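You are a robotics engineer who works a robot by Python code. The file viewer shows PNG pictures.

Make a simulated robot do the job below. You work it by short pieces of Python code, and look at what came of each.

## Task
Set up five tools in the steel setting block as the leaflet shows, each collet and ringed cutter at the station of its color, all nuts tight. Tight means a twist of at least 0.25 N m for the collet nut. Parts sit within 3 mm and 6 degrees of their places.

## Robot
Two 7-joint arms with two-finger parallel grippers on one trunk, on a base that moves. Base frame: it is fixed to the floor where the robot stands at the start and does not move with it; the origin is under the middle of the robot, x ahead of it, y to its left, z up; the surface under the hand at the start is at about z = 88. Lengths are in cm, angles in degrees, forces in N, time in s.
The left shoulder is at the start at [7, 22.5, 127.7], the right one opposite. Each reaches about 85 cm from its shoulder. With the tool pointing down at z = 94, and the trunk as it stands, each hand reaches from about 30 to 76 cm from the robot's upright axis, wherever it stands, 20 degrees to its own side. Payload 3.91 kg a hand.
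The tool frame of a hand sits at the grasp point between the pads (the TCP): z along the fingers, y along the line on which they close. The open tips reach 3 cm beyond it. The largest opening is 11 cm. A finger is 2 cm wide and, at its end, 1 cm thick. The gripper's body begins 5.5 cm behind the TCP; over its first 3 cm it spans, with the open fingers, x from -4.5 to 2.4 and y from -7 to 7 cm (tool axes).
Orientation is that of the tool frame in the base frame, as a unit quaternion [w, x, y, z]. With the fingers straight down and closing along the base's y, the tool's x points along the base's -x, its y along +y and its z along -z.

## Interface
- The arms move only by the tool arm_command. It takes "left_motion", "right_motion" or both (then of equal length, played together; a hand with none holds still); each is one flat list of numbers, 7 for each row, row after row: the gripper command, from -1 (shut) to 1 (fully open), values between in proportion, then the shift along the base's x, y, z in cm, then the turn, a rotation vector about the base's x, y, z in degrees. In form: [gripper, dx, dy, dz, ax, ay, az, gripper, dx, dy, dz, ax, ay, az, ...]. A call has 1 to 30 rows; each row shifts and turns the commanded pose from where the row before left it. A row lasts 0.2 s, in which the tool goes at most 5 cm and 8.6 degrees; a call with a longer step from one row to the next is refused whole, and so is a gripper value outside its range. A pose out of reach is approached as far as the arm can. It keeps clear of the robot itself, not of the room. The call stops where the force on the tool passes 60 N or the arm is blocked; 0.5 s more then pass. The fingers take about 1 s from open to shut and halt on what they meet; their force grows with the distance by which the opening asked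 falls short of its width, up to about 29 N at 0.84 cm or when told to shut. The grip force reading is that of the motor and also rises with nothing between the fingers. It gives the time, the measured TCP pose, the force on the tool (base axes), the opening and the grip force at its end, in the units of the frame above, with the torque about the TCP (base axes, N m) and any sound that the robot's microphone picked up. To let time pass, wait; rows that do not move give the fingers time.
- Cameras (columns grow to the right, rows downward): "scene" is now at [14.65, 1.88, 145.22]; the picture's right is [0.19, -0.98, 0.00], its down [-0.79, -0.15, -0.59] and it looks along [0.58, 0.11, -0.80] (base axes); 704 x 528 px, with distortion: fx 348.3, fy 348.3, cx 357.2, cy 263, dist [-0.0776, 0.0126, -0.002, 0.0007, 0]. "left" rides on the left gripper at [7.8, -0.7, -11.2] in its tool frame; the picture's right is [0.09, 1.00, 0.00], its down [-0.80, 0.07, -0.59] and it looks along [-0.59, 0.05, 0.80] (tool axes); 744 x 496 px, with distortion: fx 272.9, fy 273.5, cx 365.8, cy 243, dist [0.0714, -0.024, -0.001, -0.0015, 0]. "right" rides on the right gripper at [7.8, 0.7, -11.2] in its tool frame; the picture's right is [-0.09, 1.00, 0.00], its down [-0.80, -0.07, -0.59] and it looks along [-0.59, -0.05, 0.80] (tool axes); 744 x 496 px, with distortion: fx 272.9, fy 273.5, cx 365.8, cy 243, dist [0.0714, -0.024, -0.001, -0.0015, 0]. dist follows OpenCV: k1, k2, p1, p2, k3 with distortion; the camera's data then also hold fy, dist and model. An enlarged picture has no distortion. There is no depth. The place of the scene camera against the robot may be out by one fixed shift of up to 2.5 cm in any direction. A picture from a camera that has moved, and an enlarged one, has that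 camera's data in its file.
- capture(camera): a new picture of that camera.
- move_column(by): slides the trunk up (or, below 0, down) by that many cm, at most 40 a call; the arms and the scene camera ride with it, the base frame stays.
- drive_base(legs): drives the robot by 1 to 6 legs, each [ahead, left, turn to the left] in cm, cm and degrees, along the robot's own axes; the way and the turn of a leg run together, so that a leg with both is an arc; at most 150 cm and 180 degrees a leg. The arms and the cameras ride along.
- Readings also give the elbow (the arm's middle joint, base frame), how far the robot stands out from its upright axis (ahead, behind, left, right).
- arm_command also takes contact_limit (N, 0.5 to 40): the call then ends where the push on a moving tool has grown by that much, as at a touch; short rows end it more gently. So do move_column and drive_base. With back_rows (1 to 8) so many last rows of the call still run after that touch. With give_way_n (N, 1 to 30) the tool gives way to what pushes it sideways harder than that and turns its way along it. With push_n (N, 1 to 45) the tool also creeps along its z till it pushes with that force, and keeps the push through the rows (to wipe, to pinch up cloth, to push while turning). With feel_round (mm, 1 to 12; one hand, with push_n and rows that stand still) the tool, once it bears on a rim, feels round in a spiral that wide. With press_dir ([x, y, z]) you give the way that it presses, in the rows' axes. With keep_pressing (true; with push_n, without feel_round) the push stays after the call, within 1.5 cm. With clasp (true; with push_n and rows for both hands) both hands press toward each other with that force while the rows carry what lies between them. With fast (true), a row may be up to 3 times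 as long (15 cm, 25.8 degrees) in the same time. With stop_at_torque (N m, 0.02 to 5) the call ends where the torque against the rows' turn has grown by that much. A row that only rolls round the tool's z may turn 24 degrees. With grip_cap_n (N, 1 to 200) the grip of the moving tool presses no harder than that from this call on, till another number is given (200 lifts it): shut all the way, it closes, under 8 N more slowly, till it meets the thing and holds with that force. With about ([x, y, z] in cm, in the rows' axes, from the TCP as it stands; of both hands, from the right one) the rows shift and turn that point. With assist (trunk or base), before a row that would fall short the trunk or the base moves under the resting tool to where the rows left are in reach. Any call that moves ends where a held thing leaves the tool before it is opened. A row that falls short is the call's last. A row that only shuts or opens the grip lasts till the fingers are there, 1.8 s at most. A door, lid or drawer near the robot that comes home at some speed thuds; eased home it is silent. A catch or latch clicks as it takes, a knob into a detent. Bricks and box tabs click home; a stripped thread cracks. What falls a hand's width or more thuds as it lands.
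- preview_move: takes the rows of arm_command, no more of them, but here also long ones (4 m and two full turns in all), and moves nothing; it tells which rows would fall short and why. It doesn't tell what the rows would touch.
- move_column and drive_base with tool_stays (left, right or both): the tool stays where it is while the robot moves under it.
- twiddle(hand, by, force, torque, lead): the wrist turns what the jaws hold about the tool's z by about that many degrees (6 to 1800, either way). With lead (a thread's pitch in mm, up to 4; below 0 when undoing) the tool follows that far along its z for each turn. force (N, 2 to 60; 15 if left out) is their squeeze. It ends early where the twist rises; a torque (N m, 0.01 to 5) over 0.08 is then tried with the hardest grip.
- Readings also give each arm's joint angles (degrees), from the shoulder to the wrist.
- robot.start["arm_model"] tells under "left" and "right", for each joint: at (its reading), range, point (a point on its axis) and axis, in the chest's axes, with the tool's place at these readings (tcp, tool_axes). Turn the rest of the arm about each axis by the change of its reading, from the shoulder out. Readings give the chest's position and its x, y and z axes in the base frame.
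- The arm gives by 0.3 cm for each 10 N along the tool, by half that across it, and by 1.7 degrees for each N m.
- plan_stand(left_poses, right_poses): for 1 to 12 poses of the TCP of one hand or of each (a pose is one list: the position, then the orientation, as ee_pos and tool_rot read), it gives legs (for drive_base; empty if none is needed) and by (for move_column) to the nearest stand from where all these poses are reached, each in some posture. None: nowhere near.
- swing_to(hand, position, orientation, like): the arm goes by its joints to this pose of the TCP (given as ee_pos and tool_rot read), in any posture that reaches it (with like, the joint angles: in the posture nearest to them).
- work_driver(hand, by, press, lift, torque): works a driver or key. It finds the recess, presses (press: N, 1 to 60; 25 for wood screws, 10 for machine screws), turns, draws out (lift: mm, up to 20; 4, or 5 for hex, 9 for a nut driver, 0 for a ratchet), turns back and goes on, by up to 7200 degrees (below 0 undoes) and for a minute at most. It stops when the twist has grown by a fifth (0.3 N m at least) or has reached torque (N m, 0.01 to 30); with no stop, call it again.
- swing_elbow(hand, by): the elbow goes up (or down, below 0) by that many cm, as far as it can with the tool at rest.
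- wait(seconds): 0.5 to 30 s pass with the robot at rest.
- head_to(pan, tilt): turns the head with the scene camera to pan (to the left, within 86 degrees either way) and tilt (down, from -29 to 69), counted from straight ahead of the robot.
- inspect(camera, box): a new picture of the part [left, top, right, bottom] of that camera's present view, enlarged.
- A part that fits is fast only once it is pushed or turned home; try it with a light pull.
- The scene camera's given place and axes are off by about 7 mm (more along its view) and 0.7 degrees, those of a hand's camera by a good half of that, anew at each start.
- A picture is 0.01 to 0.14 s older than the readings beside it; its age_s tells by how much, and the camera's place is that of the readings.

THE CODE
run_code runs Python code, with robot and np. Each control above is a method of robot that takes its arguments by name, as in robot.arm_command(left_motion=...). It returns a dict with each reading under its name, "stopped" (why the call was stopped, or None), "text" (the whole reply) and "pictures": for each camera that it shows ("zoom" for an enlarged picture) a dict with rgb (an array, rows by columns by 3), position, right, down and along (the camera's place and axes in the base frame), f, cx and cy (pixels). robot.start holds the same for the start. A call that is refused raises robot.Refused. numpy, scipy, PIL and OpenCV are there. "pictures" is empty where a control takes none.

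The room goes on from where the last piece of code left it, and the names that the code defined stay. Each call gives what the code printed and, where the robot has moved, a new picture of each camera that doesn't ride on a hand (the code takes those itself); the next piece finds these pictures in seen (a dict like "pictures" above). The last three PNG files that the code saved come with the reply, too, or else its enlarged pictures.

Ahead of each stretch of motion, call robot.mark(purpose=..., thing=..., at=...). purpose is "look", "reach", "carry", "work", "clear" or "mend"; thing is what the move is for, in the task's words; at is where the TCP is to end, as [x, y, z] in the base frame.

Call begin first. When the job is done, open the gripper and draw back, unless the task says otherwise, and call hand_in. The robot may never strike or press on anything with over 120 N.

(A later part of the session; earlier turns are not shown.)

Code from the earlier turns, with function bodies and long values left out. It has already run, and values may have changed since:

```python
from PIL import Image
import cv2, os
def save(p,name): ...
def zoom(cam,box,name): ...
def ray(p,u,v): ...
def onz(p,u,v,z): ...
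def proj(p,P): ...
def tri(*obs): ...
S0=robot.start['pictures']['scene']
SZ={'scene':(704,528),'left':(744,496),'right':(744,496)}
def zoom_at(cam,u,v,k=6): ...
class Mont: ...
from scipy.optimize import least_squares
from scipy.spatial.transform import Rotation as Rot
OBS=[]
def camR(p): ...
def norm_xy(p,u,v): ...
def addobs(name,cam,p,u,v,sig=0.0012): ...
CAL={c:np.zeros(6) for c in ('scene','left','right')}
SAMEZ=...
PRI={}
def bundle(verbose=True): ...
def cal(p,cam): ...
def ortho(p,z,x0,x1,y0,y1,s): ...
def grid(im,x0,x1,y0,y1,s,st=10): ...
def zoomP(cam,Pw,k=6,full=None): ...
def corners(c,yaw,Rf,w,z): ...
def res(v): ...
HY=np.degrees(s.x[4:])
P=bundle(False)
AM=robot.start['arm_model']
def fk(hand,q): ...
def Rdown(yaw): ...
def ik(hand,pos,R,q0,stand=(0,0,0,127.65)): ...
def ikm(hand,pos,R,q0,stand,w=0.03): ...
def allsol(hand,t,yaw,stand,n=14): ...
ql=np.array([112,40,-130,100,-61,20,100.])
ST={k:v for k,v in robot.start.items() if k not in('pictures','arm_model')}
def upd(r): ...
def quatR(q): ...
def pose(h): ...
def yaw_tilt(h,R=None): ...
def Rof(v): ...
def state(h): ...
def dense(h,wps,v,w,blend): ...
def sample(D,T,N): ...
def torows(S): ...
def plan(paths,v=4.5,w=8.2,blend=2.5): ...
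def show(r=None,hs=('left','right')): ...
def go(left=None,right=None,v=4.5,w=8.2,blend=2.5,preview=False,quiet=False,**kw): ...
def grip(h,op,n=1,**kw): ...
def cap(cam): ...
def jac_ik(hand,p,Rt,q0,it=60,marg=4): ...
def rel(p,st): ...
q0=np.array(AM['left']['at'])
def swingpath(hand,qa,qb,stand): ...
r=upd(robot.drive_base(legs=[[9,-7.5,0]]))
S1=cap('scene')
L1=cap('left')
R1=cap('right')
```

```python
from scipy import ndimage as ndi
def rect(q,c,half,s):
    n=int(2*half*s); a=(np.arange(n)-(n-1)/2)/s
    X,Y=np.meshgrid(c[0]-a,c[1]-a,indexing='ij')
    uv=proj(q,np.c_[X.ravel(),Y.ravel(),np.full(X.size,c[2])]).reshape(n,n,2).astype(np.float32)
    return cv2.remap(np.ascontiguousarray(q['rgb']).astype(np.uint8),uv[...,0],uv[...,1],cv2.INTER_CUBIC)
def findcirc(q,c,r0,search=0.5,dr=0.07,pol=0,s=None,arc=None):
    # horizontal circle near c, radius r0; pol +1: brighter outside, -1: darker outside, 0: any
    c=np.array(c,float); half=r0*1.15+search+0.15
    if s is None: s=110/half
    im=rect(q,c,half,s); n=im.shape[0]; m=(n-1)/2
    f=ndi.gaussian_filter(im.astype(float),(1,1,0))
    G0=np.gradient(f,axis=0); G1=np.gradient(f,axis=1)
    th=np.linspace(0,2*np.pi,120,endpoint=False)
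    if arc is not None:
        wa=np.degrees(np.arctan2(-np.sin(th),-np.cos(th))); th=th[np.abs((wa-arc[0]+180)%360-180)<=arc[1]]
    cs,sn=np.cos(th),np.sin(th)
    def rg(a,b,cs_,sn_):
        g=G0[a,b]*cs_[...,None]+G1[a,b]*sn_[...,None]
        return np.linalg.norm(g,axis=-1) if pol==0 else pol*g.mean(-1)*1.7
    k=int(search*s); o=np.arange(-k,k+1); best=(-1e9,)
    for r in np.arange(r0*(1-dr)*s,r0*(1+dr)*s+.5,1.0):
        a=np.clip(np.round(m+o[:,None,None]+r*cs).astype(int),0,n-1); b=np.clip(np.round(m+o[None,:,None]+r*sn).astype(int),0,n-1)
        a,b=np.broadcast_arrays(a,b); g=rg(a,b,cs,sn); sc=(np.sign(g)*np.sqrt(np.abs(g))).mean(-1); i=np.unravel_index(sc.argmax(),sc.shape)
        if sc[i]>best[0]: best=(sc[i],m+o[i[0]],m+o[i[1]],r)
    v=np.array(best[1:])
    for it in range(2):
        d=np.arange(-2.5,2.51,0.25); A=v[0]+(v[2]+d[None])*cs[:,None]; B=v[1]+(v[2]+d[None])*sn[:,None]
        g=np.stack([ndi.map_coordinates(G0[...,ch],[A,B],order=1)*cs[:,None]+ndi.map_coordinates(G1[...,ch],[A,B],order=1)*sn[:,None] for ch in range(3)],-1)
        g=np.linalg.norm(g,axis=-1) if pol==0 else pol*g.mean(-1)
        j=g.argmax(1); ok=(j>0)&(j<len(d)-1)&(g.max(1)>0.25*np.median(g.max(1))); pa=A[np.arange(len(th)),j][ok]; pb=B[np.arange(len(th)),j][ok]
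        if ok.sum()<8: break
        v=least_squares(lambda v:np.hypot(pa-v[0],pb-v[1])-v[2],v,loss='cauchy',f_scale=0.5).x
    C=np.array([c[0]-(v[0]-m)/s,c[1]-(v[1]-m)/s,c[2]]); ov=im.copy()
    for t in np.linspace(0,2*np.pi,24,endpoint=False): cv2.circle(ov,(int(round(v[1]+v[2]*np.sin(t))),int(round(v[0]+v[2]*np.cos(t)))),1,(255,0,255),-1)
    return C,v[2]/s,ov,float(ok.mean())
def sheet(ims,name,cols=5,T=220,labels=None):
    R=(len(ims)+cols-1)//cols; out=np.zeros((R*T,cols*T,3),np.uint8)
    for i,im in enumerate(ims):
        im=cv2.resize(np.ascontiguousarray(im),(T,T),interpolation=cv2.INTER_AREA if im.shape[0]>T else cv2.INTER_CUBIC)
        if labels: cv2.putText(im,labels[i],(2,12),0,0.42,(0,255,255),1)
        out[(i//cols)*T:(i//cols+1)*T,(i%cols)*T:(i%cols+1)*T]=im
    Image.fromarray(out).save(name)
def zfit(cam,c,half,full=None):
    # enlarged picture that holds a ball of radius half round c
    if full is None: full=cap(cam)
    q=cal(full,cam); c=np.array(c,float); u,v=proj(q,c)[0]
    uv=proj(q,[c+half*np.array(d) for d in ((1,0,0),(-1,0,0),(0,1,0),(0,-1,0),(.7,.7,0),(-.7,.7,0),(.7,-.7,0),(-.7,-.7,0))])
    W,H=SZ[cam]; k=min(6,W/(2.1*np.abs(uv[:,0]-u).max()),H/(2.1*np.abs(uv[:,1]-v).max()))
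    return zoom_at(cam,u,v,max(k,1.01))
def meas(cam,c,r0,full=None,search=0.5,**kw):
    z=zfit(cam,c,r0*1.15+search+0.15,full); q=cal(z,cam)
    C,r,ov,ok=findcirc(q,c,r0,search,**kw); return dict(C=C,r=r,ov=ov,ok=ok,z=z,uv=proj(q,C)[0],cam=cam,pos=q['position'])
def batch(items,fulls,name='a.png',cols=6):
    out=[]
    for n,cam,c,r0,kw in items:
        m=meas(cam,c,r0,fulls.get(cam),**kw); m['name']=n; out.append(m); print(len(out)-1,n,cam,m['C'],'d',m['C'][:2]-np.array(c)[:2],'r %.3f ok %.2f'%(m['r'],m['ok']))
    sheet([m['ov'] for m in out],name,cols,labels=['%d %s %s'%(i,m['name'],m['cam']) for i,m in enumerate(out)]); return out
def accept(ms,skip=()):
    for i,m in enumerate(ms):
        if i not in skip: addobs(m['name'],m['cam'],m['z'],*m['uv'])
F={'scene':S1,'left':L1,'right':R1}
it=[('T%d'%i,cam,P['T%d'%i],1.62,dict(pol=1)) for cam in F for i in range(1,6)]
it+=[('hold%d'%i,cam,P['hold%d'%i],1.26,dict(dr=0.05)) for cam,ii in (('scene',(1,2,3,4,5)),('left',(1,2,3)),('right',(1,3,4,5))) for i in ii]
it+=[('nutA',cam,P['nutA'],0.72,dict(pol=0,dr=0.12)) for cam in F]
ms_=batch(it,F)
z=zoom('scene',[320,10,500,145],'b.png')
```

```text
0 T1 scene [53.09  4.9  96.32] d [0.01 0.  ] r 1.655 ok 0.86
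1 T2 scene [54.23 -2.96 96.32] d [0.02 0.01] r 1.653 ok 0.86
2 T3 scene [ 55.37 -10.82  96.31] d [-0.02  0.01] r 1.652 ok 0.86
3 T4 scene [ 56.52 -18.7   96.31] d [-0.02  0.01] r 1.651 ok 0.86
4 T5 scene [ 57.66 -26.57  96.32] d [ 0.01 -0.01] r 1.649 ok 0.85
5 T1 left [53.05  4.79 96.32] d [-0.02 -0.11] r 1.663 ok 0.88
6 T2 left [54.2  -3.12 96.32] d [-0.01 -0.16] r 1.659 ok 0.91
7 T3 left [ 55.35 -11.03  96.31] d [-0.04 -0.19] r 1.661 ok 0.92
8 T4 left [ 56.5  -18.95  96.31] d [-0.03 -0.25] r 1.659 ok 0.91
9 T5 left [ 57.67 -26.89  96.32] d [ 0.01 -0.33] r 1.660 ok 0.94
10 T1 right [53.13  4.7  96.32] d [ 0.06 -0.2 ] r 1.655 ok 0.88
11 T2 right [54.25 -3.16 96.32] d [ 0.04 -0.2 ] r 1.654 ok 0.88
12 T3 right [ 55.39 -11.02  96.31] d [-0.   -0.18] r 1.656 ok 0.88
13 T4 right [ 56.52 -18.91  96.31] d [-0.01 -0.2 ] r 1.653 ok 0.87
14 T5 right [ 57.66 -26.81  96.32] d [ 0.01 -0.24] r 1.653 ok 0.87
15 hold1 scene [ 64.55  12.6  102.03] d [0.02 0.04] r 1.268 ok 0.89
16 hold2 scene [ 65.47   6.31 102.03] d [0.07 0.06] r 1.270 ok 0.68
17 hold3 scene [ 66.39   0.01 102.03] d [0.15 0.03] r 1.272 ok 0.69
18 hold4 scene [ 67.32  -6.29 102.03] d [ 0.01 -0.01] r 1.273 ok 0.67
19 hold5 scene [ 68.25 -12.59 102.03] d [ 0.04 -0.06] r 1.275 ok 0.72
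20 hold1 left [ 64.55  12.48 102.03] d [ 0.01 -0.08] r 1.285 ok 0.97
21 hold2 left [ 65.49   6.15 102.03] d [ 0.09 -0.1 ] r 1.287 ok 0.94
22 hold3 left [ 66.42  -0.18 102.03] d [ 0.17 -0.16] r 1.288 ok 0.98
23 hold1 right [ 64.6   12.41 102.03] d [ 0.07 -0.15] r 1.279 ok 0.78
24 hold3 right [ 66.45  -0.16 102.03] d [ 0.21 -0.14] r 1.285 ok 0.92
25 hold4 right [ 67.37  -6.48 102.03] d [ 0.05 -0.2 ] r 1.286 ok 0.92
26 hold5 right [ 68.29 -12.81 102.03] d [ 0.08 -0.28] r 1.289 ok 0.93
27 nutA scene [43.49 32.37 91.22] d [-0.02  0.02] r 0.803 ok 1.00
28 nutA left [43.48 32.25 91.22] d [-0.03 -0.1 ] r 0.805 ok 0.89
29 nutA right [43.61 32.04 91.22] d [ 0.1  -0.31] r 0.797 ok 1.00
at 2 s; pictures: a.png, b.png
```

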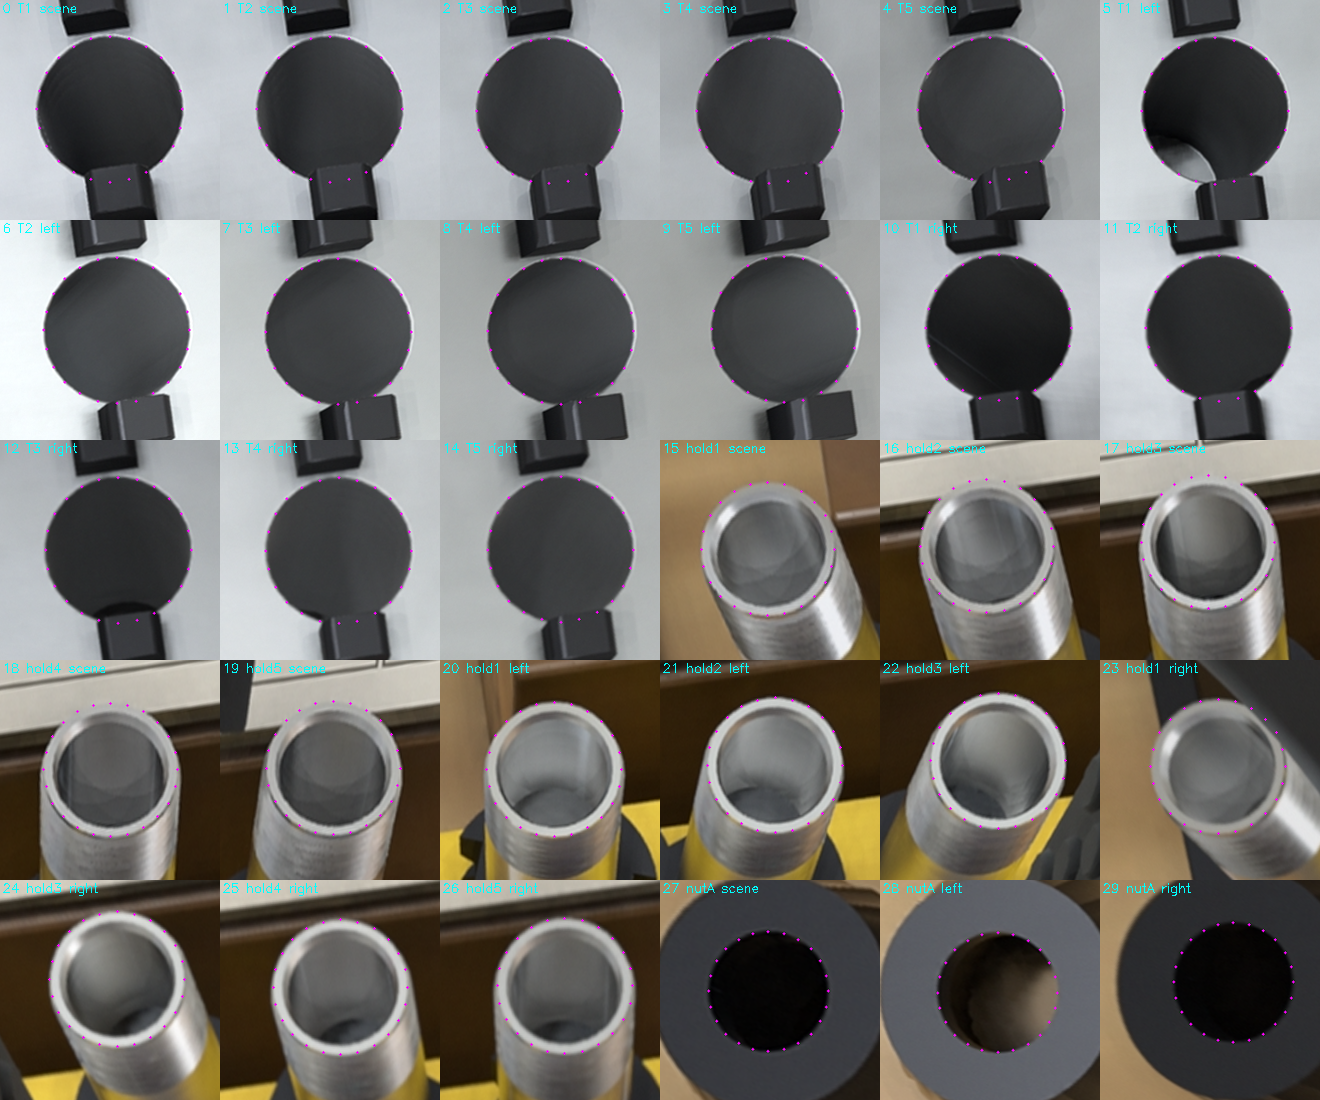

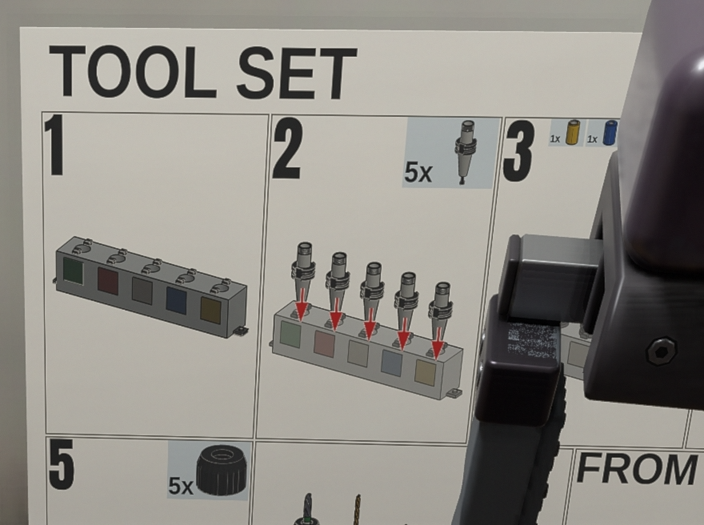

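```python
accept(ms_,skip=(16,17,18,19,23))
VW={}
SP,SR=0.08,np.radians(0.1)
def vkey(cam,pos): return (cam,)+tuple(np.round(pos,2))
def bundle(verbose=True,names_out=None):
    names=sorted({o[0] for o in OBS}); cams=['scene','left','right']
    views=sorted({vkey(o[1],o[2]) for o in OBS})
    X0=[]
    for n in names:
        if n in P: X0.append(P[n]); continue
        A=np.zeros((3,3)); b=np.zeros(3)
        for o in OBS:
            if o[0]==n:
                d=o[3]@np.array([o[4],o[5],1]); d/=np.linalg.norm(d); M=np.eye(3)-np.outer(d,d); A+=M; b+=M@o[2]
        A[2,2]+=1e-3; b[2]+=1e-3*93
        X0.append(np.linalg.solve(A,b))
    ni=np.array([names.index(o[0]) for o in OBS]); ci=np.array([cams.index(o[1]) for o in OBS]); vi=np.array([views.index(vkey(o[1],o[2])) for o in OBS])
    pos=np.array([o[2] for o in OBS]); RR=np.array([o[3] for o in OBS]); xy=np.array([o[4:6] for o in OBS]); sg=np.array([o[6] for o in OBS])
    nP=len(names); nV=len(views)
    groups=[[names.index(n) for n in g if n in names] for g in SAMEZ]; groups=[g for g in groups if len(g)>1]
    cs=np.array([[1.5]*3+[np.radians(.45)]*3]+[[.25]*3+[np.radians(.28)]*3]*2)
    lever=np.array([0,0,0.]) 
    def res(v):
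        C=v[:18].reshape(3,6); X=v[18:18+3*nP].reshape(-1,3); V=v[18+3*nP:].reshape(-1,6)
        RC=Rot.from_rotvec(C[:,3:]).as_matrix(); RV=Rot.from_rotvec(V[:,3:]).as_matrix()
        Rn=RV[vi]@RR; d=X[ni]-pos-V[vi,:3]-np.einsum('nij,nj->ni',Rn,C[ci,:3])
        q=np.einsum('nji,nj->ni',Rn@RC[ci],d)
        r=[((q[:,:2]/q[:,2:]-xy)/sg[:,None]).ravel(),(C/cs).ravel(),(V/np.array([SP]*3+[SR]*3)).ravel()]
        for g in groups: r.append((X[g,2]-X[g,2].mean())/0.015)
        for n,(val,s_) in PRI.items():
            if n in names: r.append(np.array([(X[names.index(n),i]-val[i])/s_[i] for i in range(3) if s_[i]]))
        return np.concatenate(r)
    v=np.r_[np.concatenate([CAL[c] for c in cams]),np.ravel(X0),np.concatenate([VW.get(k,np.zeros(6)) for k in views])]
    for it_ in range(4):
        r=res(v); J=np.stack([(res(v+1e-6*e)-r)/1e-6 for e in np.eye(len(v))],1)
        w=1/np.sqrt(np.sqrt(1+(r/2)**2)) if it_ else np.ones(len(r))
        H=(J*w[:,None]).T@(J*w[:,None])+1e-4*np.eye(len(v)); v=v-np.linalg.solve(H,J.T@(w*w*r))
    sd=np.sqrt(np.diag(np.linalg.inv(H))); r=res(v)
    for i,c in enumerate(cams):
        CAL[c]=v[6*i:6*i+6]
        if verbose: print(c,CAL[c][:3],np.degrees(CAL[c][3:]),'sd',sd[6*i:6*i+3],np.degrees(sd[6*i+3:6*i+6]))
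    for i,n in enumerate(names): P[n]=v[18+3*i:21+3*i]
    for i,k in enumerate(views): VW[k]=v[18+3*nP+6*i:24+3*nP+6*i]
    if verbose:
        for i,n in enumerate(names):
            if names_out is None or any(n.startswith(a) for a in names_out): print(n,P[n],'sd',sd[18+3*i:21+3*i],'res',[round(float(np.hypot(r[2*j],r[2*j+1])),1) for j,o in enumerate(OBS) if o[0]==n][-10:])
        Vs=np.array(list(VW.values())); print('view rms',Vs[:,:3].std(0),np.degrees(Vs[:,3:].std(0)))
    return P
def cal(p,cam):
    q=dict(p); R=camR(p); C=CAL[cam]; V=VW.get(vkey(cam,np.array(p['position'],float)),np.zeros(6))
    R=Rot.from_rotvec(V[3:]).as_matrix()@R
    q['position']=np.array(p['position'],float)+V[:3]+R@C[:3]
    R2=R@Rot.from_rotvec(C[3:]).as_matrix(); q['right'],q['down'],q['along']=R2.T
    return q
bundle(names_out=['T','hold'])
go(right=[dict(p=[67.3,-6.4,109.5],yaw=20,g=5.0)],preview=True)
```

```text
scene [-0.87  1.14  2.29] [ 0.32 -0.36  0.03] sd [0.24 0.29 0.22] [0.25 0.2  0.17]
left [-0.03  0.11  0.09] [-0.16 -0.04 -0.11] sd [0.2  0.2  0.19] [0.22 0.15 0.17]
right [-0.02 -0.08 -0.14] [ 0.26 -0.03  0.15] sd [0.2  0.2  0.19] [0.2  0.16 0.17]
T1 [53.08  4.84 96.36] sd [0.26 0.21 0.35] res [0.5, 0.3, 0.2, 0.3, 0.2]
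T2 [54.21 -3.03 96.37] sd [0.27 0.21 0.35] res [0.5, 0.3, 0.4, 0.1, 0.1, 0.2]
T3 [ 55.36 -10.9   96.37] sd [0.28 0.24 0.35] res [0.3, 0.6, 0.2, 0.1, 0.2, 0.3]
T4 [ 56.49 -18.78  96.37] sd [0.29 0.27 0.35] res [0.5, 0.5, 0.5, 0.1, 0.3, 0.3]
T5 [ 57.62 -26.66  96.37] sd [0.3  0.32 0.35] res [0.3, 0.2, 0.0, 0.2, 0.2]
hold1 [ 64.53  12.49 102.08] sd [0.31 0.22 0.33] res [0.0, 0.3, 0.3, 0.2, 0.3]
hold2 [ 65.42   6.18 102.08] sd [0.31 0.22 0.33] res [0.2, 0.7, 0.3, 0.6]
hold3 [ 66.34  -0.08 102.08] sd [0.32 0.22 0.33] res [0.3, 1.9, 0.5, 1.2]
hold4 [ 67.32  -6.36 102.08] sd [0.33 0.23 0.33] res [0.1, 0.1]
hold5 [ 68.24 -12.66 102.08] sd [0.34 0.26 0.33] res [0.5, 0.4]
view rms [0.02 0.02 0.03] [0.05 0.02 0.04]
8 rows; every row is in reach
at 2 s; pictures: scene
```

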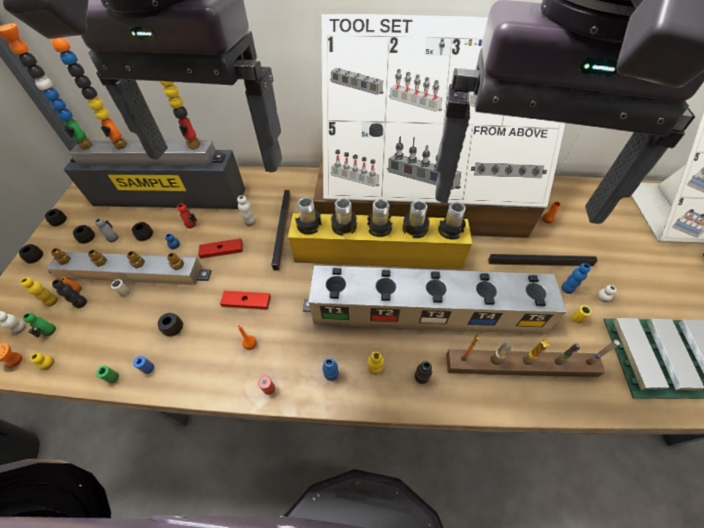

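```python
a,b=cal(S0,'scene'),cal(S1,'scene')
bl=tri((a,372,174),(b,323,201)); br=tri((a,580,182),(b,549,206)); p5=tri((a,378,100.5),(b,328,120.5)); print(bl,br,p5)
if min(bl[0][0],p5[0][0])>73:
    robot.mark(purpose='reach',thing='tool holder 4 in the yellow rack',at=[67.3,-6.4,102.6])
    go(right=[dict(p=[67.3,-6.4,108.5],yaw=20,g=5.0)])
    R2=cap('right'); save(R2,'a.png')
```

```text
(array([68.42, 10.71, 99.18]), [0.09, 0.09]) (array([ 77.23, -30.99,  97.22]), [0.06, 0.06]) (array([ 78.81,  11.64, 108.73]), [0.06, 0.06])
at 2 s; pictures: none, as the robot has not moved
```

```python
l1,r1=cal(L1,'left'),cal(R1,'right')
print(tri((b,323,201),(l1,340,251)),tri((b,549,206),(r1,295,287),(l1,104,259)),tri((b,549,206),(r1,295,287)))
print(tri((a,378,100.5),(b,328,120.5)),tri((a,581,70),(b,563,124)))
zoom('scene',[300,150,400,225],'a.png'); zoom('left',[280,220,400,300],'b.png')
```

```text
(array([71.28, 11.44, 96.72]), [0.34, 0.34]) (array([ 76.99, -30.68,  97.22]), [0.27, 0.16, 0.11]) (array([ 74.27, -29.4 ,  99.83]), [0.06, 0.06])
(array([ 78.81,  11.64, 108.73]), [0.06, 0.06]) (array([ 47.24, -11.89, 130.17]), [2.1, 2.1])
at 2 s; pictures: a.png, b.png
```

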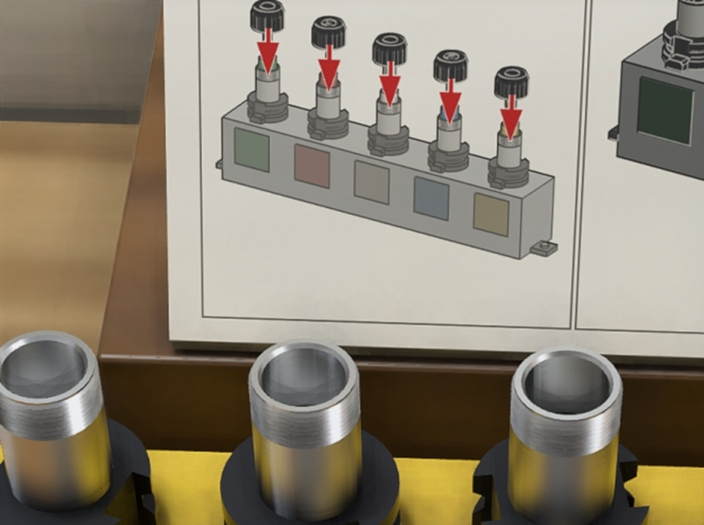

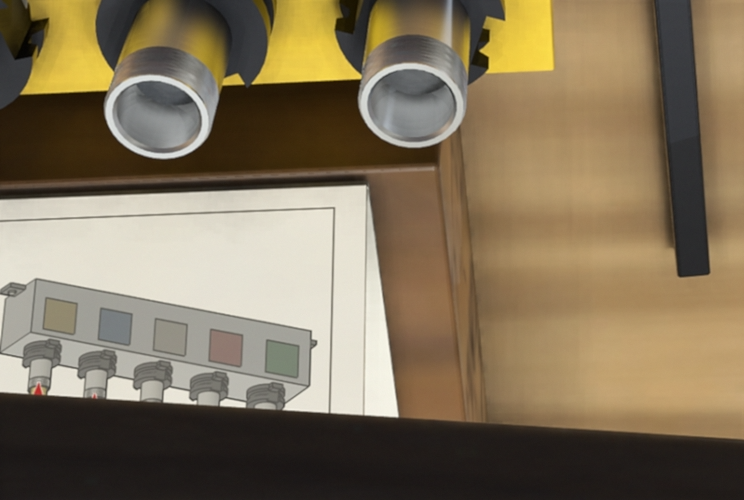

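```python
robot.mark(purpose='reach',thing='tool holder 4 in the yellow rack',at=[67.3,-6.4,102.6])
go(right=[dict(p=[67.3,-6.4,108.0],yaw=20,g=5.0)])
R2=cap('right'); save(R2,'a.png')
F={'right':R2}
it=[('T%d'%i,'right',P['T%d'%i],1.655,dict(pol=1,dr=0.04)) for i in range(2,5)]
it+=[('hold%d'%i,'right',P['hold%d'%i],1.285,dict(dr=0.04)) for i in (2,4)]
ms_=batch(it,F,'b.png')
```

```text
right p [ 67.14  -6.46 107.95] yaw 19.8 tilt [-0.07 -0.25] F [0.5 0.2 0.3] M [-0.01 -0.02  0.02] open 5.05 gf 0.0 q [ 117.   -7. -130.   60.  -64.   44.  138.]
t 4.6 stopped None ["right joints allow a turn about the tool's z of: [40.0, -330.0]"]
0 T2 right [-46.64 -29.85  96.37] d [-100.85  -26.82] r 106.212 ok 0.01
1 T3 right [ 55.84 -10.41  96.37] d [0.49 0.49] r 1.589 ok 0.00
2 T4 right [ 56.98 -18.29  96.37] d [0.49 0.49] r 1.589 ok 0.00
3 hold2 right [ 65.5    6.15 102.08] d [ 0.08 -0.03] r 1.258 ok 0.90
4 hold4 right [ 67.28  -6.29 102.08] d [-0.04  0.06] r 1.260 ok 0.97
at 5 s; pictures: scene, a.png, b.png
```

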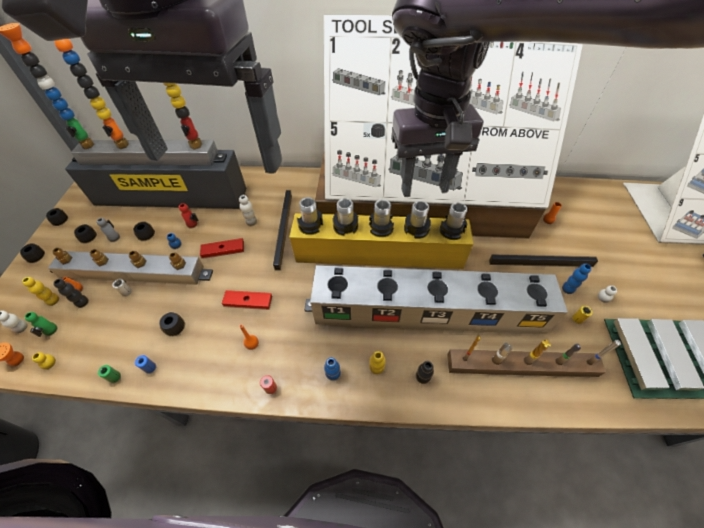

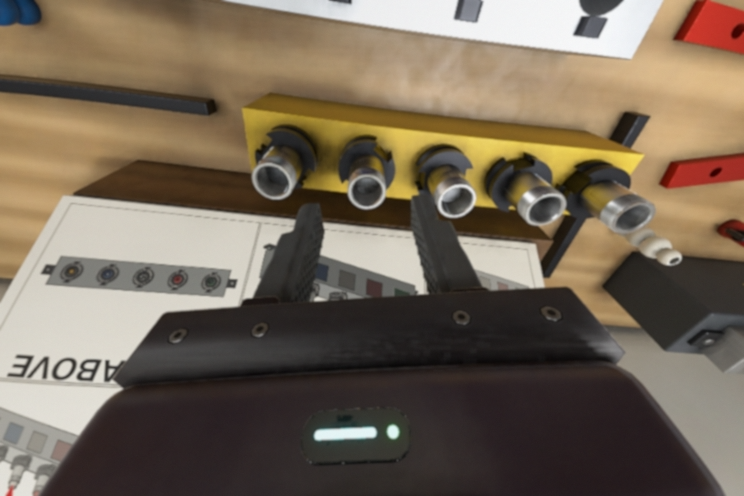

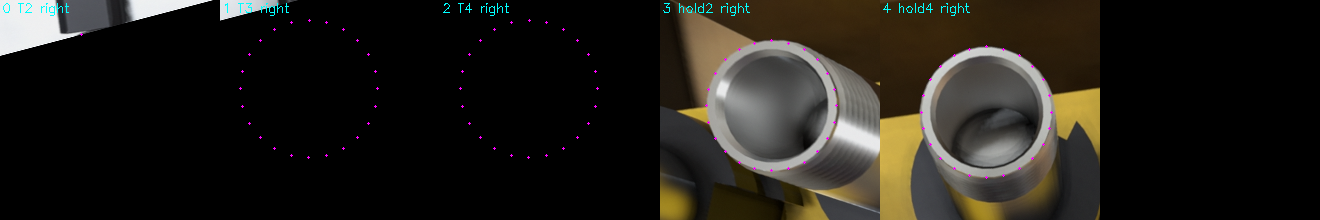

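```python
zoom('scene',[465,35,585,130],'a.png')
it=[('hold%d'%i,'right',P['hold%d'%i],1.26,dict(dr=0.04)) for i in (1,2,3,4,5)]
ms_=batch(it,F,'b.png'); accept(ms_)
bundle(names_out=['T','hold'])
zf=zoom('right',[280,125,460,245],'c.png')
```

```text
0 hold1 right [ 64.6   12.34 102.08] d [ 0.07 -0.16] r 1.291 ok 0.83
1 hold2 right [ 65.5    6.15 102.08] d [ 0.08 -0.03] r 1.258 ok 0.90
2 hold3 right [ 66.39  -0.07 102.08] d [0.05 0.01] r 1.259 ok 0.97
3 hold4 right [ 67.28  -6.3  102.08] d [-0.04  0.06] r 1.260 ok 0.97
4 hold5 right [ 68.16 -12.51 102.08] d [-0.08  0.15] r 1.256 ok 0.97
scene [-0.86  1.19  2.19] [ 0.24 -0.45  0.05] sd [0.24 0.28 0.21] [0.22 0.18 0.16]
left [0.07 0.09 0.06] [-0.09  0.01 -0.1 ] sd [0.17 0.19 0.18] [0.2  0.14 0.16]
right [-0.09 -0.11 -0.16] [0.35 0.05 0.13] sd [0.19 0.19 0.19] [0.16 0.14 0.16]
T1 [53.08  4.92 96.1 ] sd [0.2  0.18 0.25] res [0.5, 0.3, 0.2, 0.3, 0.1]
T2 [54.21 -2.99 96.1 ] sd [0.2  0.19 0.25] res [0.5, 0.2, 0.3, 0.1, 0.2, 0.2]
T3 [ 55.37 -10.9   96.1 ] sd [0.21 0.21 0.25] res [0.3, 0.6, 0.3, 0.1, 0.2, 0.4]
T4 [ 56.51 -18.81  96.1 ] sd [0.22 0.23 0.25] res [0.4, 0.5, 0.5, 0.1, 0.3, 0.4]
T5 [ 57.65 -26.73  96.1 ] sd [0.24 0.26 0.25] res [0.3, 0.3, 0.1, 0.4, 0.2]
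hold1 [ 64.62  12.61 101.83] sd [0.2  0.18 0.23] res [0.1, 0.3, 0.3, 0.5, 0.5, 0.4]
hold2 [ 65.52   6.28 101.83] sd [0.21 0.19 0.23] res [0.2, 1.0, 0.6, 0.3, 0.6]
hold3 [ 66.44  -0.03 101.83] sd [0.21 0.19 0.23] res [0.2, 2.1, 0.5, 1.0, 0.3]
hold4 [ 67.36  -6.34 101.83] sd [0.22 0.2  0.23] res [0.3, 0.4, 0.2]
hold5 [ 68.26 -12.65 101.83] sd [0.22 0.22 0.23] res [0.6, 0.9, 0.3]
view rms [0.02 0.02 0.03] [0.05 0.02 0.04]
at 5 s; pictures: a.png, b.png, c.png
```

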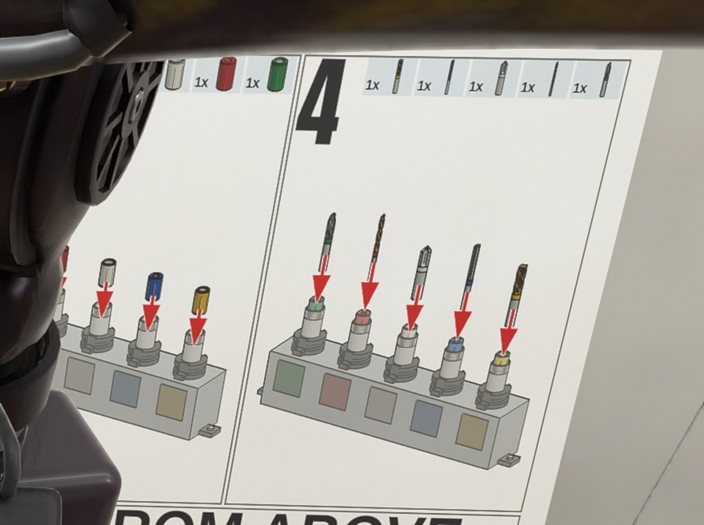

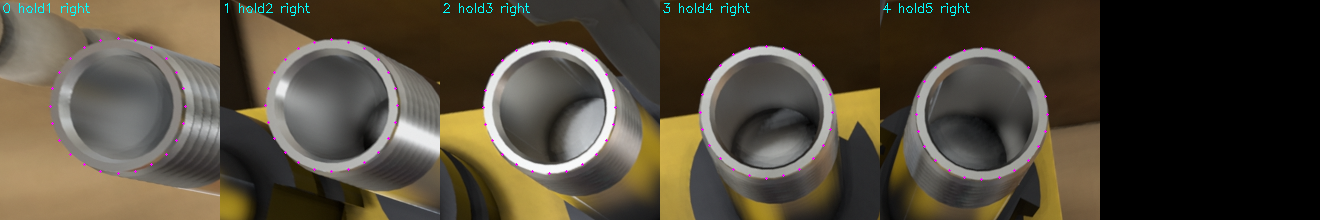

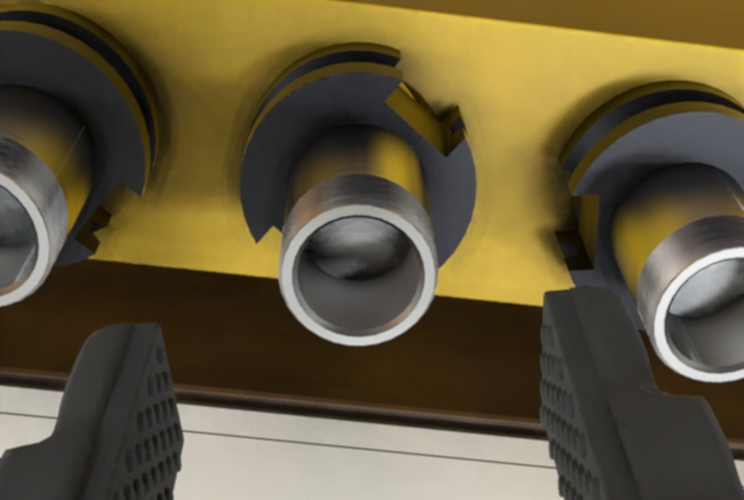

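```python
def toolray(h,p,u,v):
    # ray in the tool frame, with the mount correction only
    pos,R=pose(h); Rc=camR(p); C=CAL[h]
    o=np.array(p['position'])+Rc@C[:3]; x,y=norm_xy(p,u,v); d=Rc@Rot.from_rotvec(C[3:]).as_matrix()@np.array([x,y,1])
    return R.T@(o-pos),R.T@d
for uv in ((158,323),(545,293),(183,432),(541,405)):
    o,d=toolray('right',zf,*uv); print(o,o+d*(3-o[2])/d[2])
def slotview(cam,c,yaw,full=None,dz=3.7):
    c=np.array(c)-[0,0,dz]; z=zfit(cam,c,2.9,full); s=70; im=rect(cal(z,cam),c,2.8,s); im=np.clip(255*(im/255.)**0.55,0,255).astype(np.uint8); m=(im.shape[0]-1)/2
    def px(x,y): return (int(round((m-y*s)*8)),int(round((m-x*s)*8)))
    a=np.radians(yaw); u=np.array([np.cos(a),np.sin(a)]); w=np.array([-u[1],u[0]])
    for sg in (-1,1):
        for k in (-1,1): cv2.line(im,px(*(k*1.6*u+sg*.805*w)),px(*(k*2.7*u+sg*.805*w)),(255,0,255),1,cv2.LINE_AA,3)
    for t in np.linspace(0,2*np.pi,36,endpoint=False): cv2.circle(im,px(2.3*np.cos(t),2.3*np.sin(t)),8,(0,255,0),-1,cv2.LINE_AA,3)
    return im
sheet([slotview('right',P['hold%d'%(i+1)],HY[i],R2) for i in range(5)],'a.png',3,392)
```

```text
[  8.1    0.72 -11.2 ] [ 0.85 -2.65  3.  ]
[  8.1    0.72 -11.2 ] [0.83 2.74 3.  ]
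[  8.1    0.72 -11.2 ] [-0.98 -2.63  3.  ]
[  8.1    0.72 -11.2 ] [-0.99  2.7   3.  ]
at 5 s; pictures: a.png
```

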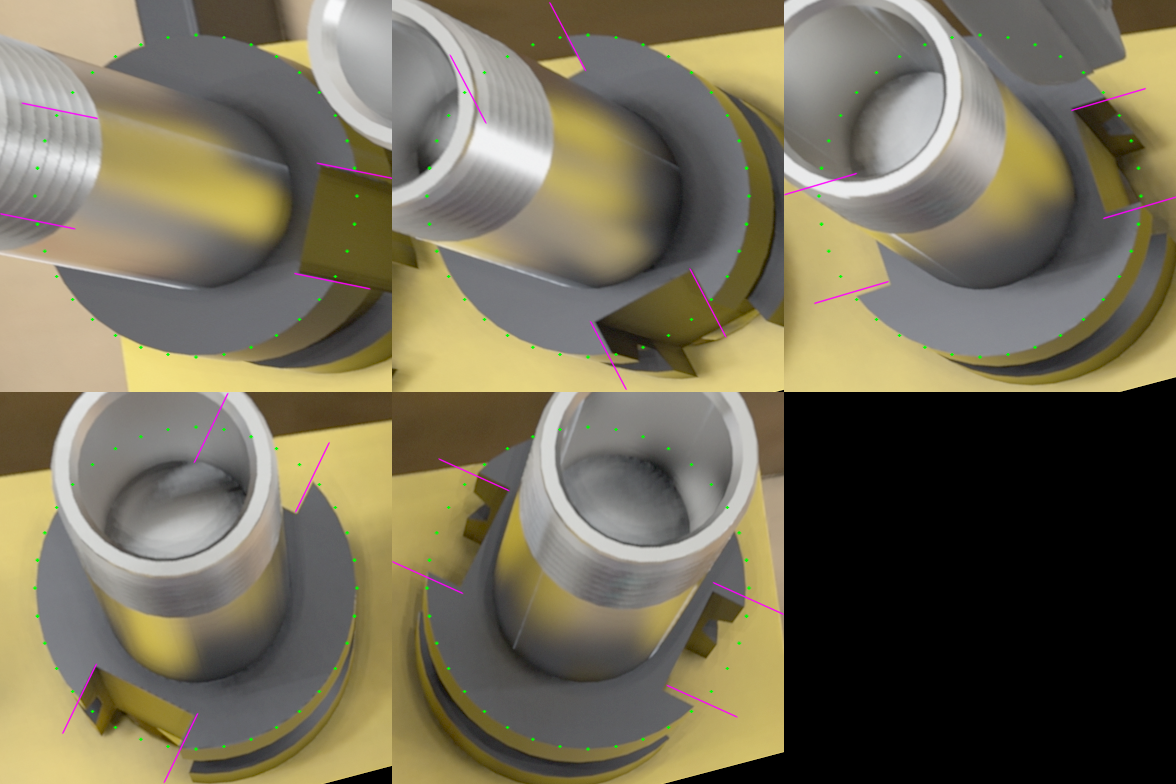

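```python
HY[4]=64.0; HY[0]=78.0
BY=np.degrees(np.arctan2(P['T5'][0]-P['T1'][0],P['T1'][1]-P['T5'][1])); print('block yaw',BY)
FIX={}
_state=state
def state(h):
    s=_state(h)
    if h in FIX and FIX[h][0]==ST['time']: s[:6]=FIX[h][1]
    return s
def usefix(h,pic):
    # take the hand's pose from the fitted view instead of the noisy reading
    pos,R=pose(h); c=np.array(pic['position'],float); V=VW[vkey(h,c)]; Rv=Rot.from_rotvec(V[3:]).as_matrix()
    p=c+V[:3]+Rv@(pos-c); y,t=yaw_tilt(h,Rv@R); FIX[h]=(ST['time'],np.r_[p,y,t]); print('fix',h,FIX[h][1],'shift',p-pos)
usefix('right',R2)
h=P['hold4']
go(right=[dict(p=[h[0],h[1],106.5]),dict(p=[h[0],h[1],102.1],v=2.5)],blend=0.5)
grip('right',0)
R3=cap('right'); save(R3,'a.png')
```

```text
block yaw 8.213743037960043
fix right [ 67.13  -6.48 107.99  19.85  -0.08  -0.25] shift [-0.01 -0.02  0.04]
right p [ 67.32  -6.25 102.15] yaw 19.8 tilt [-0.04  0.23] F [-0.8 -0.3 -0.2] M [0.   0.04 0.04] open 5.05 gf 0.0 q [ 109.   -7. -129.   58.  -64.   38.  137.]
t 6.3 stopped None ["right joints allow a turn about the tool's z of: [50.0, -330.0]"]
right p [ 67.31  -6.29 102.14] yaw 19.8 tilt [-0.17  0.32] F [ 0.8 -0.6  2.6] M [ 0.1   0.01 -0.02] open 2.65 gf 28.6 q [ 109.   -7. -129.   57.  -64.   38.  137.]
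t 7.5 stopped None ['left_mean force: [-0.1, -0.16, -0.1]', 'right_mean force: [-0.02, -0.33, 0.89]', "right joints allow a turn about the tool's z of: [50.0, -330.0]"]
at 8 s; pictures: scene, a.png
```

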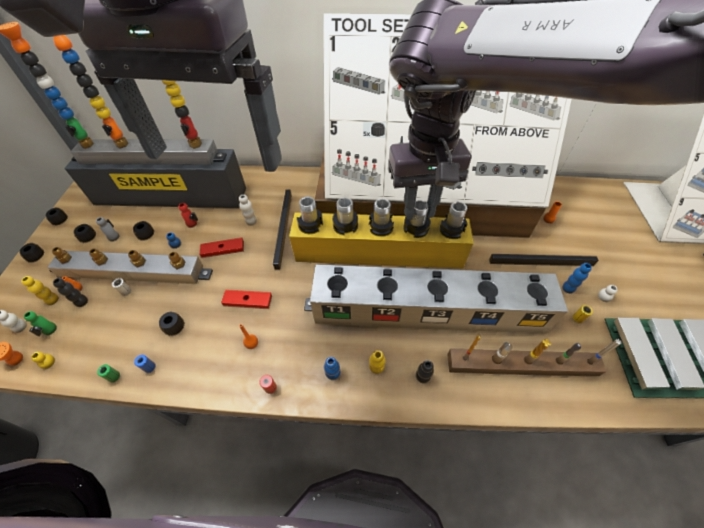

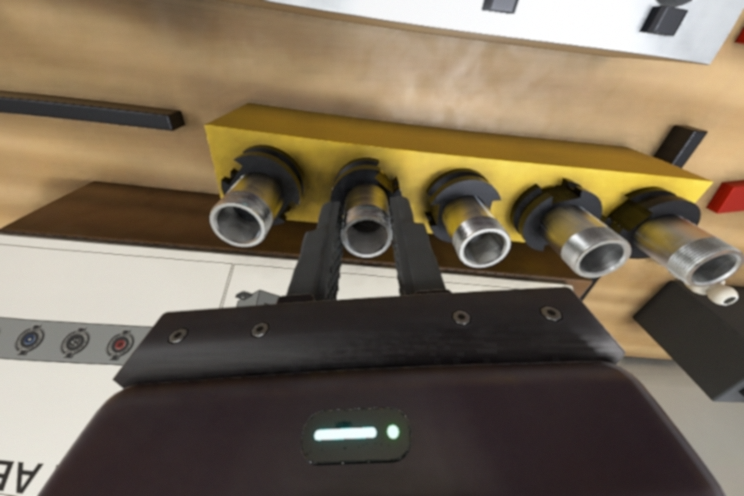

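```python
ms_=batch([('hold%d'%i,'right',P['hold%d'%i],1.28,dict(dr=0.03)) for i in (2,3,4,5)],{'right':R3},'b.png'); accept(ms_,skip=(2,))
bundle(names_out=['T','hold']); usefix('right',R3)
TILT={'left':np.zeros(2),'right':np.zeros(2)}
def state(h):
    s=_state(h)
    if h in FIX and FIX[h][0]==ST['time']: s[:6]=FIX[h][1]
    d=s[4:6]-TILT[h]
    if np.abs(d).max()<0.7: s[4:6]=TILT[h]+0.4*d
    return s
s0=state('right'); off=P['hold4']-s0[:3]; print('offset',off)
dy=BY-HY[3]; offr=Rot.from_euler('z',dy,degrees=True).apply(off); t=P['T4']-offr
robot.mark(purpose='carry',thing='tool holder to station T4',at=[t[0],t[1],102.2])
go(right=[dict(p=s0[:3]+[0,0,2.0],v=2.0,b=0.5),dict(p=s0[:3]+[0,0,10.0],b=1.8),dict(p=[t[0],t[1],111.0],yaw=s0[3]+dy)])
R4=cap('right'); save(R4,'a.png'); S=cap('scene')
save(zoomP('scene',P['T4']+[0,0,5],4,S),'c.png')
```

```text
0 hold2 right [ 65.63   6.12 101.83] d [ 0.11 -0.16] r 1.265 ok 0.89
1 hold3 right [ 66.52  -0.14 101.83] d [ 0.09 -0.11] r 1.267 ok 0.96
2 hold4 right [ 67.39  -6.34 101.83] d [ 0.04 -0.  ] r 1.272 ok 0.87
3 hold5 right [ 68.33 -12.68 101.83] d [ 0.07 -0.02] r 1.268 ok 0.97
scene [-0.86  1.21  2.17] [ 0.26 -0.43  0.05] sd [0.24 0.28 0.21] [0.22 0.17 0.16]
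left [0.1  0.1  0.08] [-0.12  0.   -0.1 ] sd [0.17 0.19 0.18] [0.19 0.13 0.16]
right [-0.1  -0.1  -0.15] [0.32 0.03 0.13] sd [0.19 0.18 0.19] [0.15 0.13 0.16]
T1 [53.15  4.91 96.  ] sd [0.19 0.18 0.23] res [0.5, 0.3, 0.2, 0.3, 0.1]
T2 [54.29 -3.02 96.  ] sd [0.19 0.19 0.23] res [0.5, 0.2, 0.3, 0.1, 0.2, 0.2]
T3 [ 55.45 -10.95  96.  ] sd [0.2  0.2  0.23] res [0.3, 0.6, 0.3, 0.1, 0.2, 0.4]
T4 [ 56.59 -18.88  96.  ] sd [0.21 0.22 0.23] res [0.4, 0.5, 0.5, 0.1, 0.3, 0.4]
T5 [ 57.73 -26.82  96.  ] sd [0.23 0.24 0.23] res [0.4, 0.4, 0.2, 0.4, 0.3]
hold1 [ 64.72  12.62 101.75] sd [0.19 0.18 0.21] res [0.1, 0.3, 0.3, 0.5, 0.5, 0.4]
hold2 [ 65.63   6.28 101.75] sd [0.19 0.18 0.21] res [0.3, 1.1, 0.6, 0.3, 0.6, 0.2]
hold3 [ 66.55  -0.05 101.75] sd [0.19 0.19 0.21] res [0.1, 2.0, 0.6, 1.0, 0.3, 0.1]
hold4 [ 67.47  -6.38 101.75] sd [0.2  0.2  0.21] res [0.4, 0.5, 0.2]
hold5 [ 68.37 -12.71 101.75] sd [0.21 0.21 0.21] res [0.6, 0.9, 0.3, 0.1]
view rms [0.04 0.02 0.03] [0.04 0.02 0.03]
fix right [ 67.25  -6.26 102.17  19.84  -0.16   0.33] shift [-0.06  0.03  0.03]
offset [ 0.22 -0.12 -0.42]
right p [ 56.51 -19.04 111.23] yaw 53.7 tilt [0.02 0.06] F [-0.1  0.1 -7.4] M [-0.05  0.01 -0.01] open 2.65 gf 29.2 q [ 132.   25. -125.  104.  -66.   32.  110.]
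t 9.7 stopped None ["right joints allow a turn about the tool's z of: [60.0, -290.0]"]
at 10 s; pictures: scene, b.png, a.png, c.png
```

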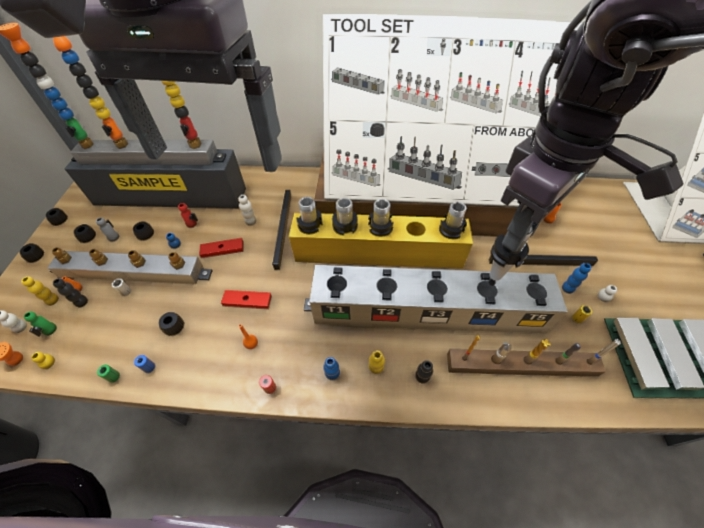

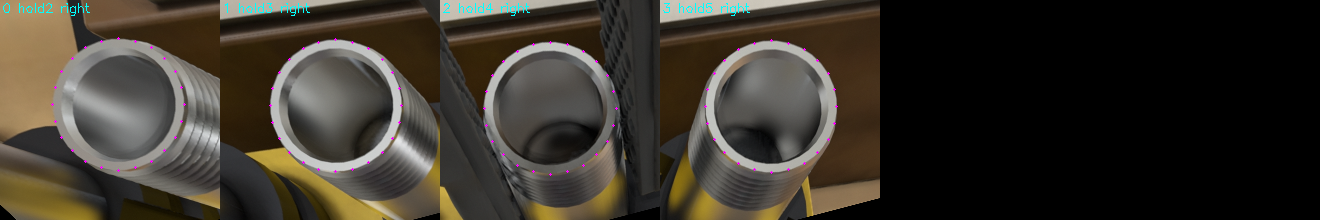

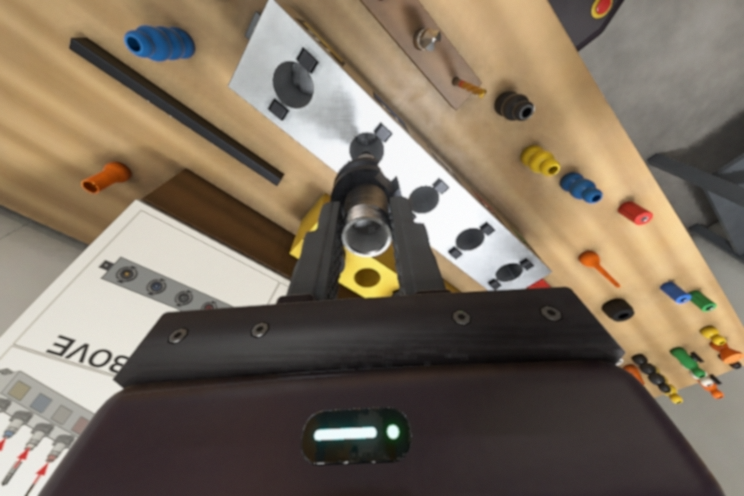

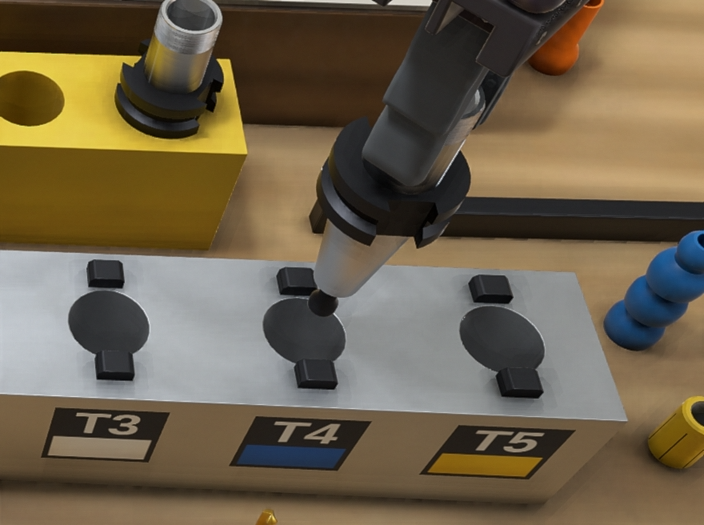

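```python
it=[('T%d'%i,'right',P['T%d'%i],1.665,dict(pol=1,dr=0.03)) for i in (1,2,5)]+[('T%d'%i,'scene',P['T%d'%i],1.665,dict(pol=1,dr=0.03)) for i in (1,2,3,5)]+[('nutA','right',P['nutA'],0.8,dict(search=0.8))]
ms_=batch(it,{'right':R4,'scene':S},'b.png',8); accept(ms_,skip=(7,))
bundle(names_out=['T','hold']); usefix('right',R4)
s0=state('right'); top=s0[:3]+offr
m=meas('right',top,1.275,R4,dr=0.04); print('top',m['C'],m['r'],m['C']-s0[:3],'T4',P['T4'])
sheet([m['ov'],slotview('right',m['C'],BY,R4),slotview('scene',m['C'],BY,S)],'a.png',3,392)
```

```text
0 T1 right [53.27  4.81 96.  ] d [ 0.12 -0.1 ] r 1.650 ok 0.93
1 T2 right [54.39 -3.05 96.  ] d [ 0.09 -0.03] r 1.654 ok 0.93
2 T5 right [ 57.73 -26.64  96.  ] d [-0.    0.18] r 1.658 ok 0.90
3 T1 scene [53.21  4.9  96.  ] d [ 0.05 -0.01] r 1.665 ok 0.86
4 T2 scene [54.35 -3.01 96.  ] d [0.05 0.01] r 1.663 ok 0.86
5 T3 scene [ 55.48 -10.93  96.  ] d [0.03 0.02] r 1.661 ok 0.86
6 T5 scene [ 57.75 -26.79  96.  ] d [0.02 0.04] r 1.660 ok 0.85
7 nutA right [43.73 32.49 90.84] d [ 0.19 -0.1 ] r 0.795 ok 1.00
scene [-0.93  1.29  2.17] [ 0.29 -0.5   0.12] sd [0.21 0.26 0.19] [0.21 0.17 0.14]
left [0.16 0.08 0.06] [-0.1   0.06 -0.01] sd [0.15 0.18 0.17] [0.19 0.12 0.15]
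right [-0.01 -0.16 -0.19] [0.33 0.08 0.19] sd [0.12 0.16 0.17] [0.14 0.12 0.15]
T1 [53.1   5.04 95.97] sd [0.12 0.12 0.22] res [0.5, 0.4, 0.0, 0.4, 0.3, 0.4, 0.3]
T2 [54.23 -2.89 95.97] sd [0.12 0.12 0.22] res [0.5, 0.3, 0.4, 0.1, 0.2, 0.3, 0.3, 0.1]
T3 [ 55.37 -10.81  95.97] sd [0.12 0.12 0.22] res [0.3, 0.6, 0.4, 0.1, 0.2, 0.3, 0.2]
T4 [ 56.5  -18.74  95.97] sd [0.13 0.13 0.22] res [0.5, 0.6, 0.5, 0.1, 0.3, 0.4]
T5 [ 57.61 -26.64  95.97] sd [0.13 0.15 0.22] res [0.3, 0.3, 0.4, 0.5, 0.6, 0.5, 0.1]
hold1 [ 64.64  12.73 101.75] sd [0.13 0.12 0.21] res [0.1, 0.3, 0.4, 0.4, 0.4, 0.3]
hold2 [ 65.55   6.39 101.75] sd [0.13 0.12 0.21] res [0.3, 1.0, 0.6, 0.3, 0.5, 0.2]
hold3 [ 66.46   0.06 101.75] sd [0.13 0.12 0.21] res [0.2, 2.1, 0.4, 1.0, 0.3, 0.1]
hold4 [ 67.37  -6.27 101.75] sd [0.13 0.12 0.21] res [0.3, 0.4, 0.2]
hold5 [ 68.26 -12.59 101.75] sd [0.13 0.13 0.21] res [0.7, 0.8, 0.2, 0.0]
view rms [0.04 0.02 0.05] [0.04 0.02 0.04]
fix right [ 56.49 -19.06 111.34  53.79   0.07   0.15] shift [-0.02 -0.02  0.11]
top [ 56.32 -19.14 110.91] 1.2456767836655769 [-0.18 -0.08 -0.42] T4 [ 56.5  -18.74  95.97]
at 10 s; pictures: b.png, a.png
```

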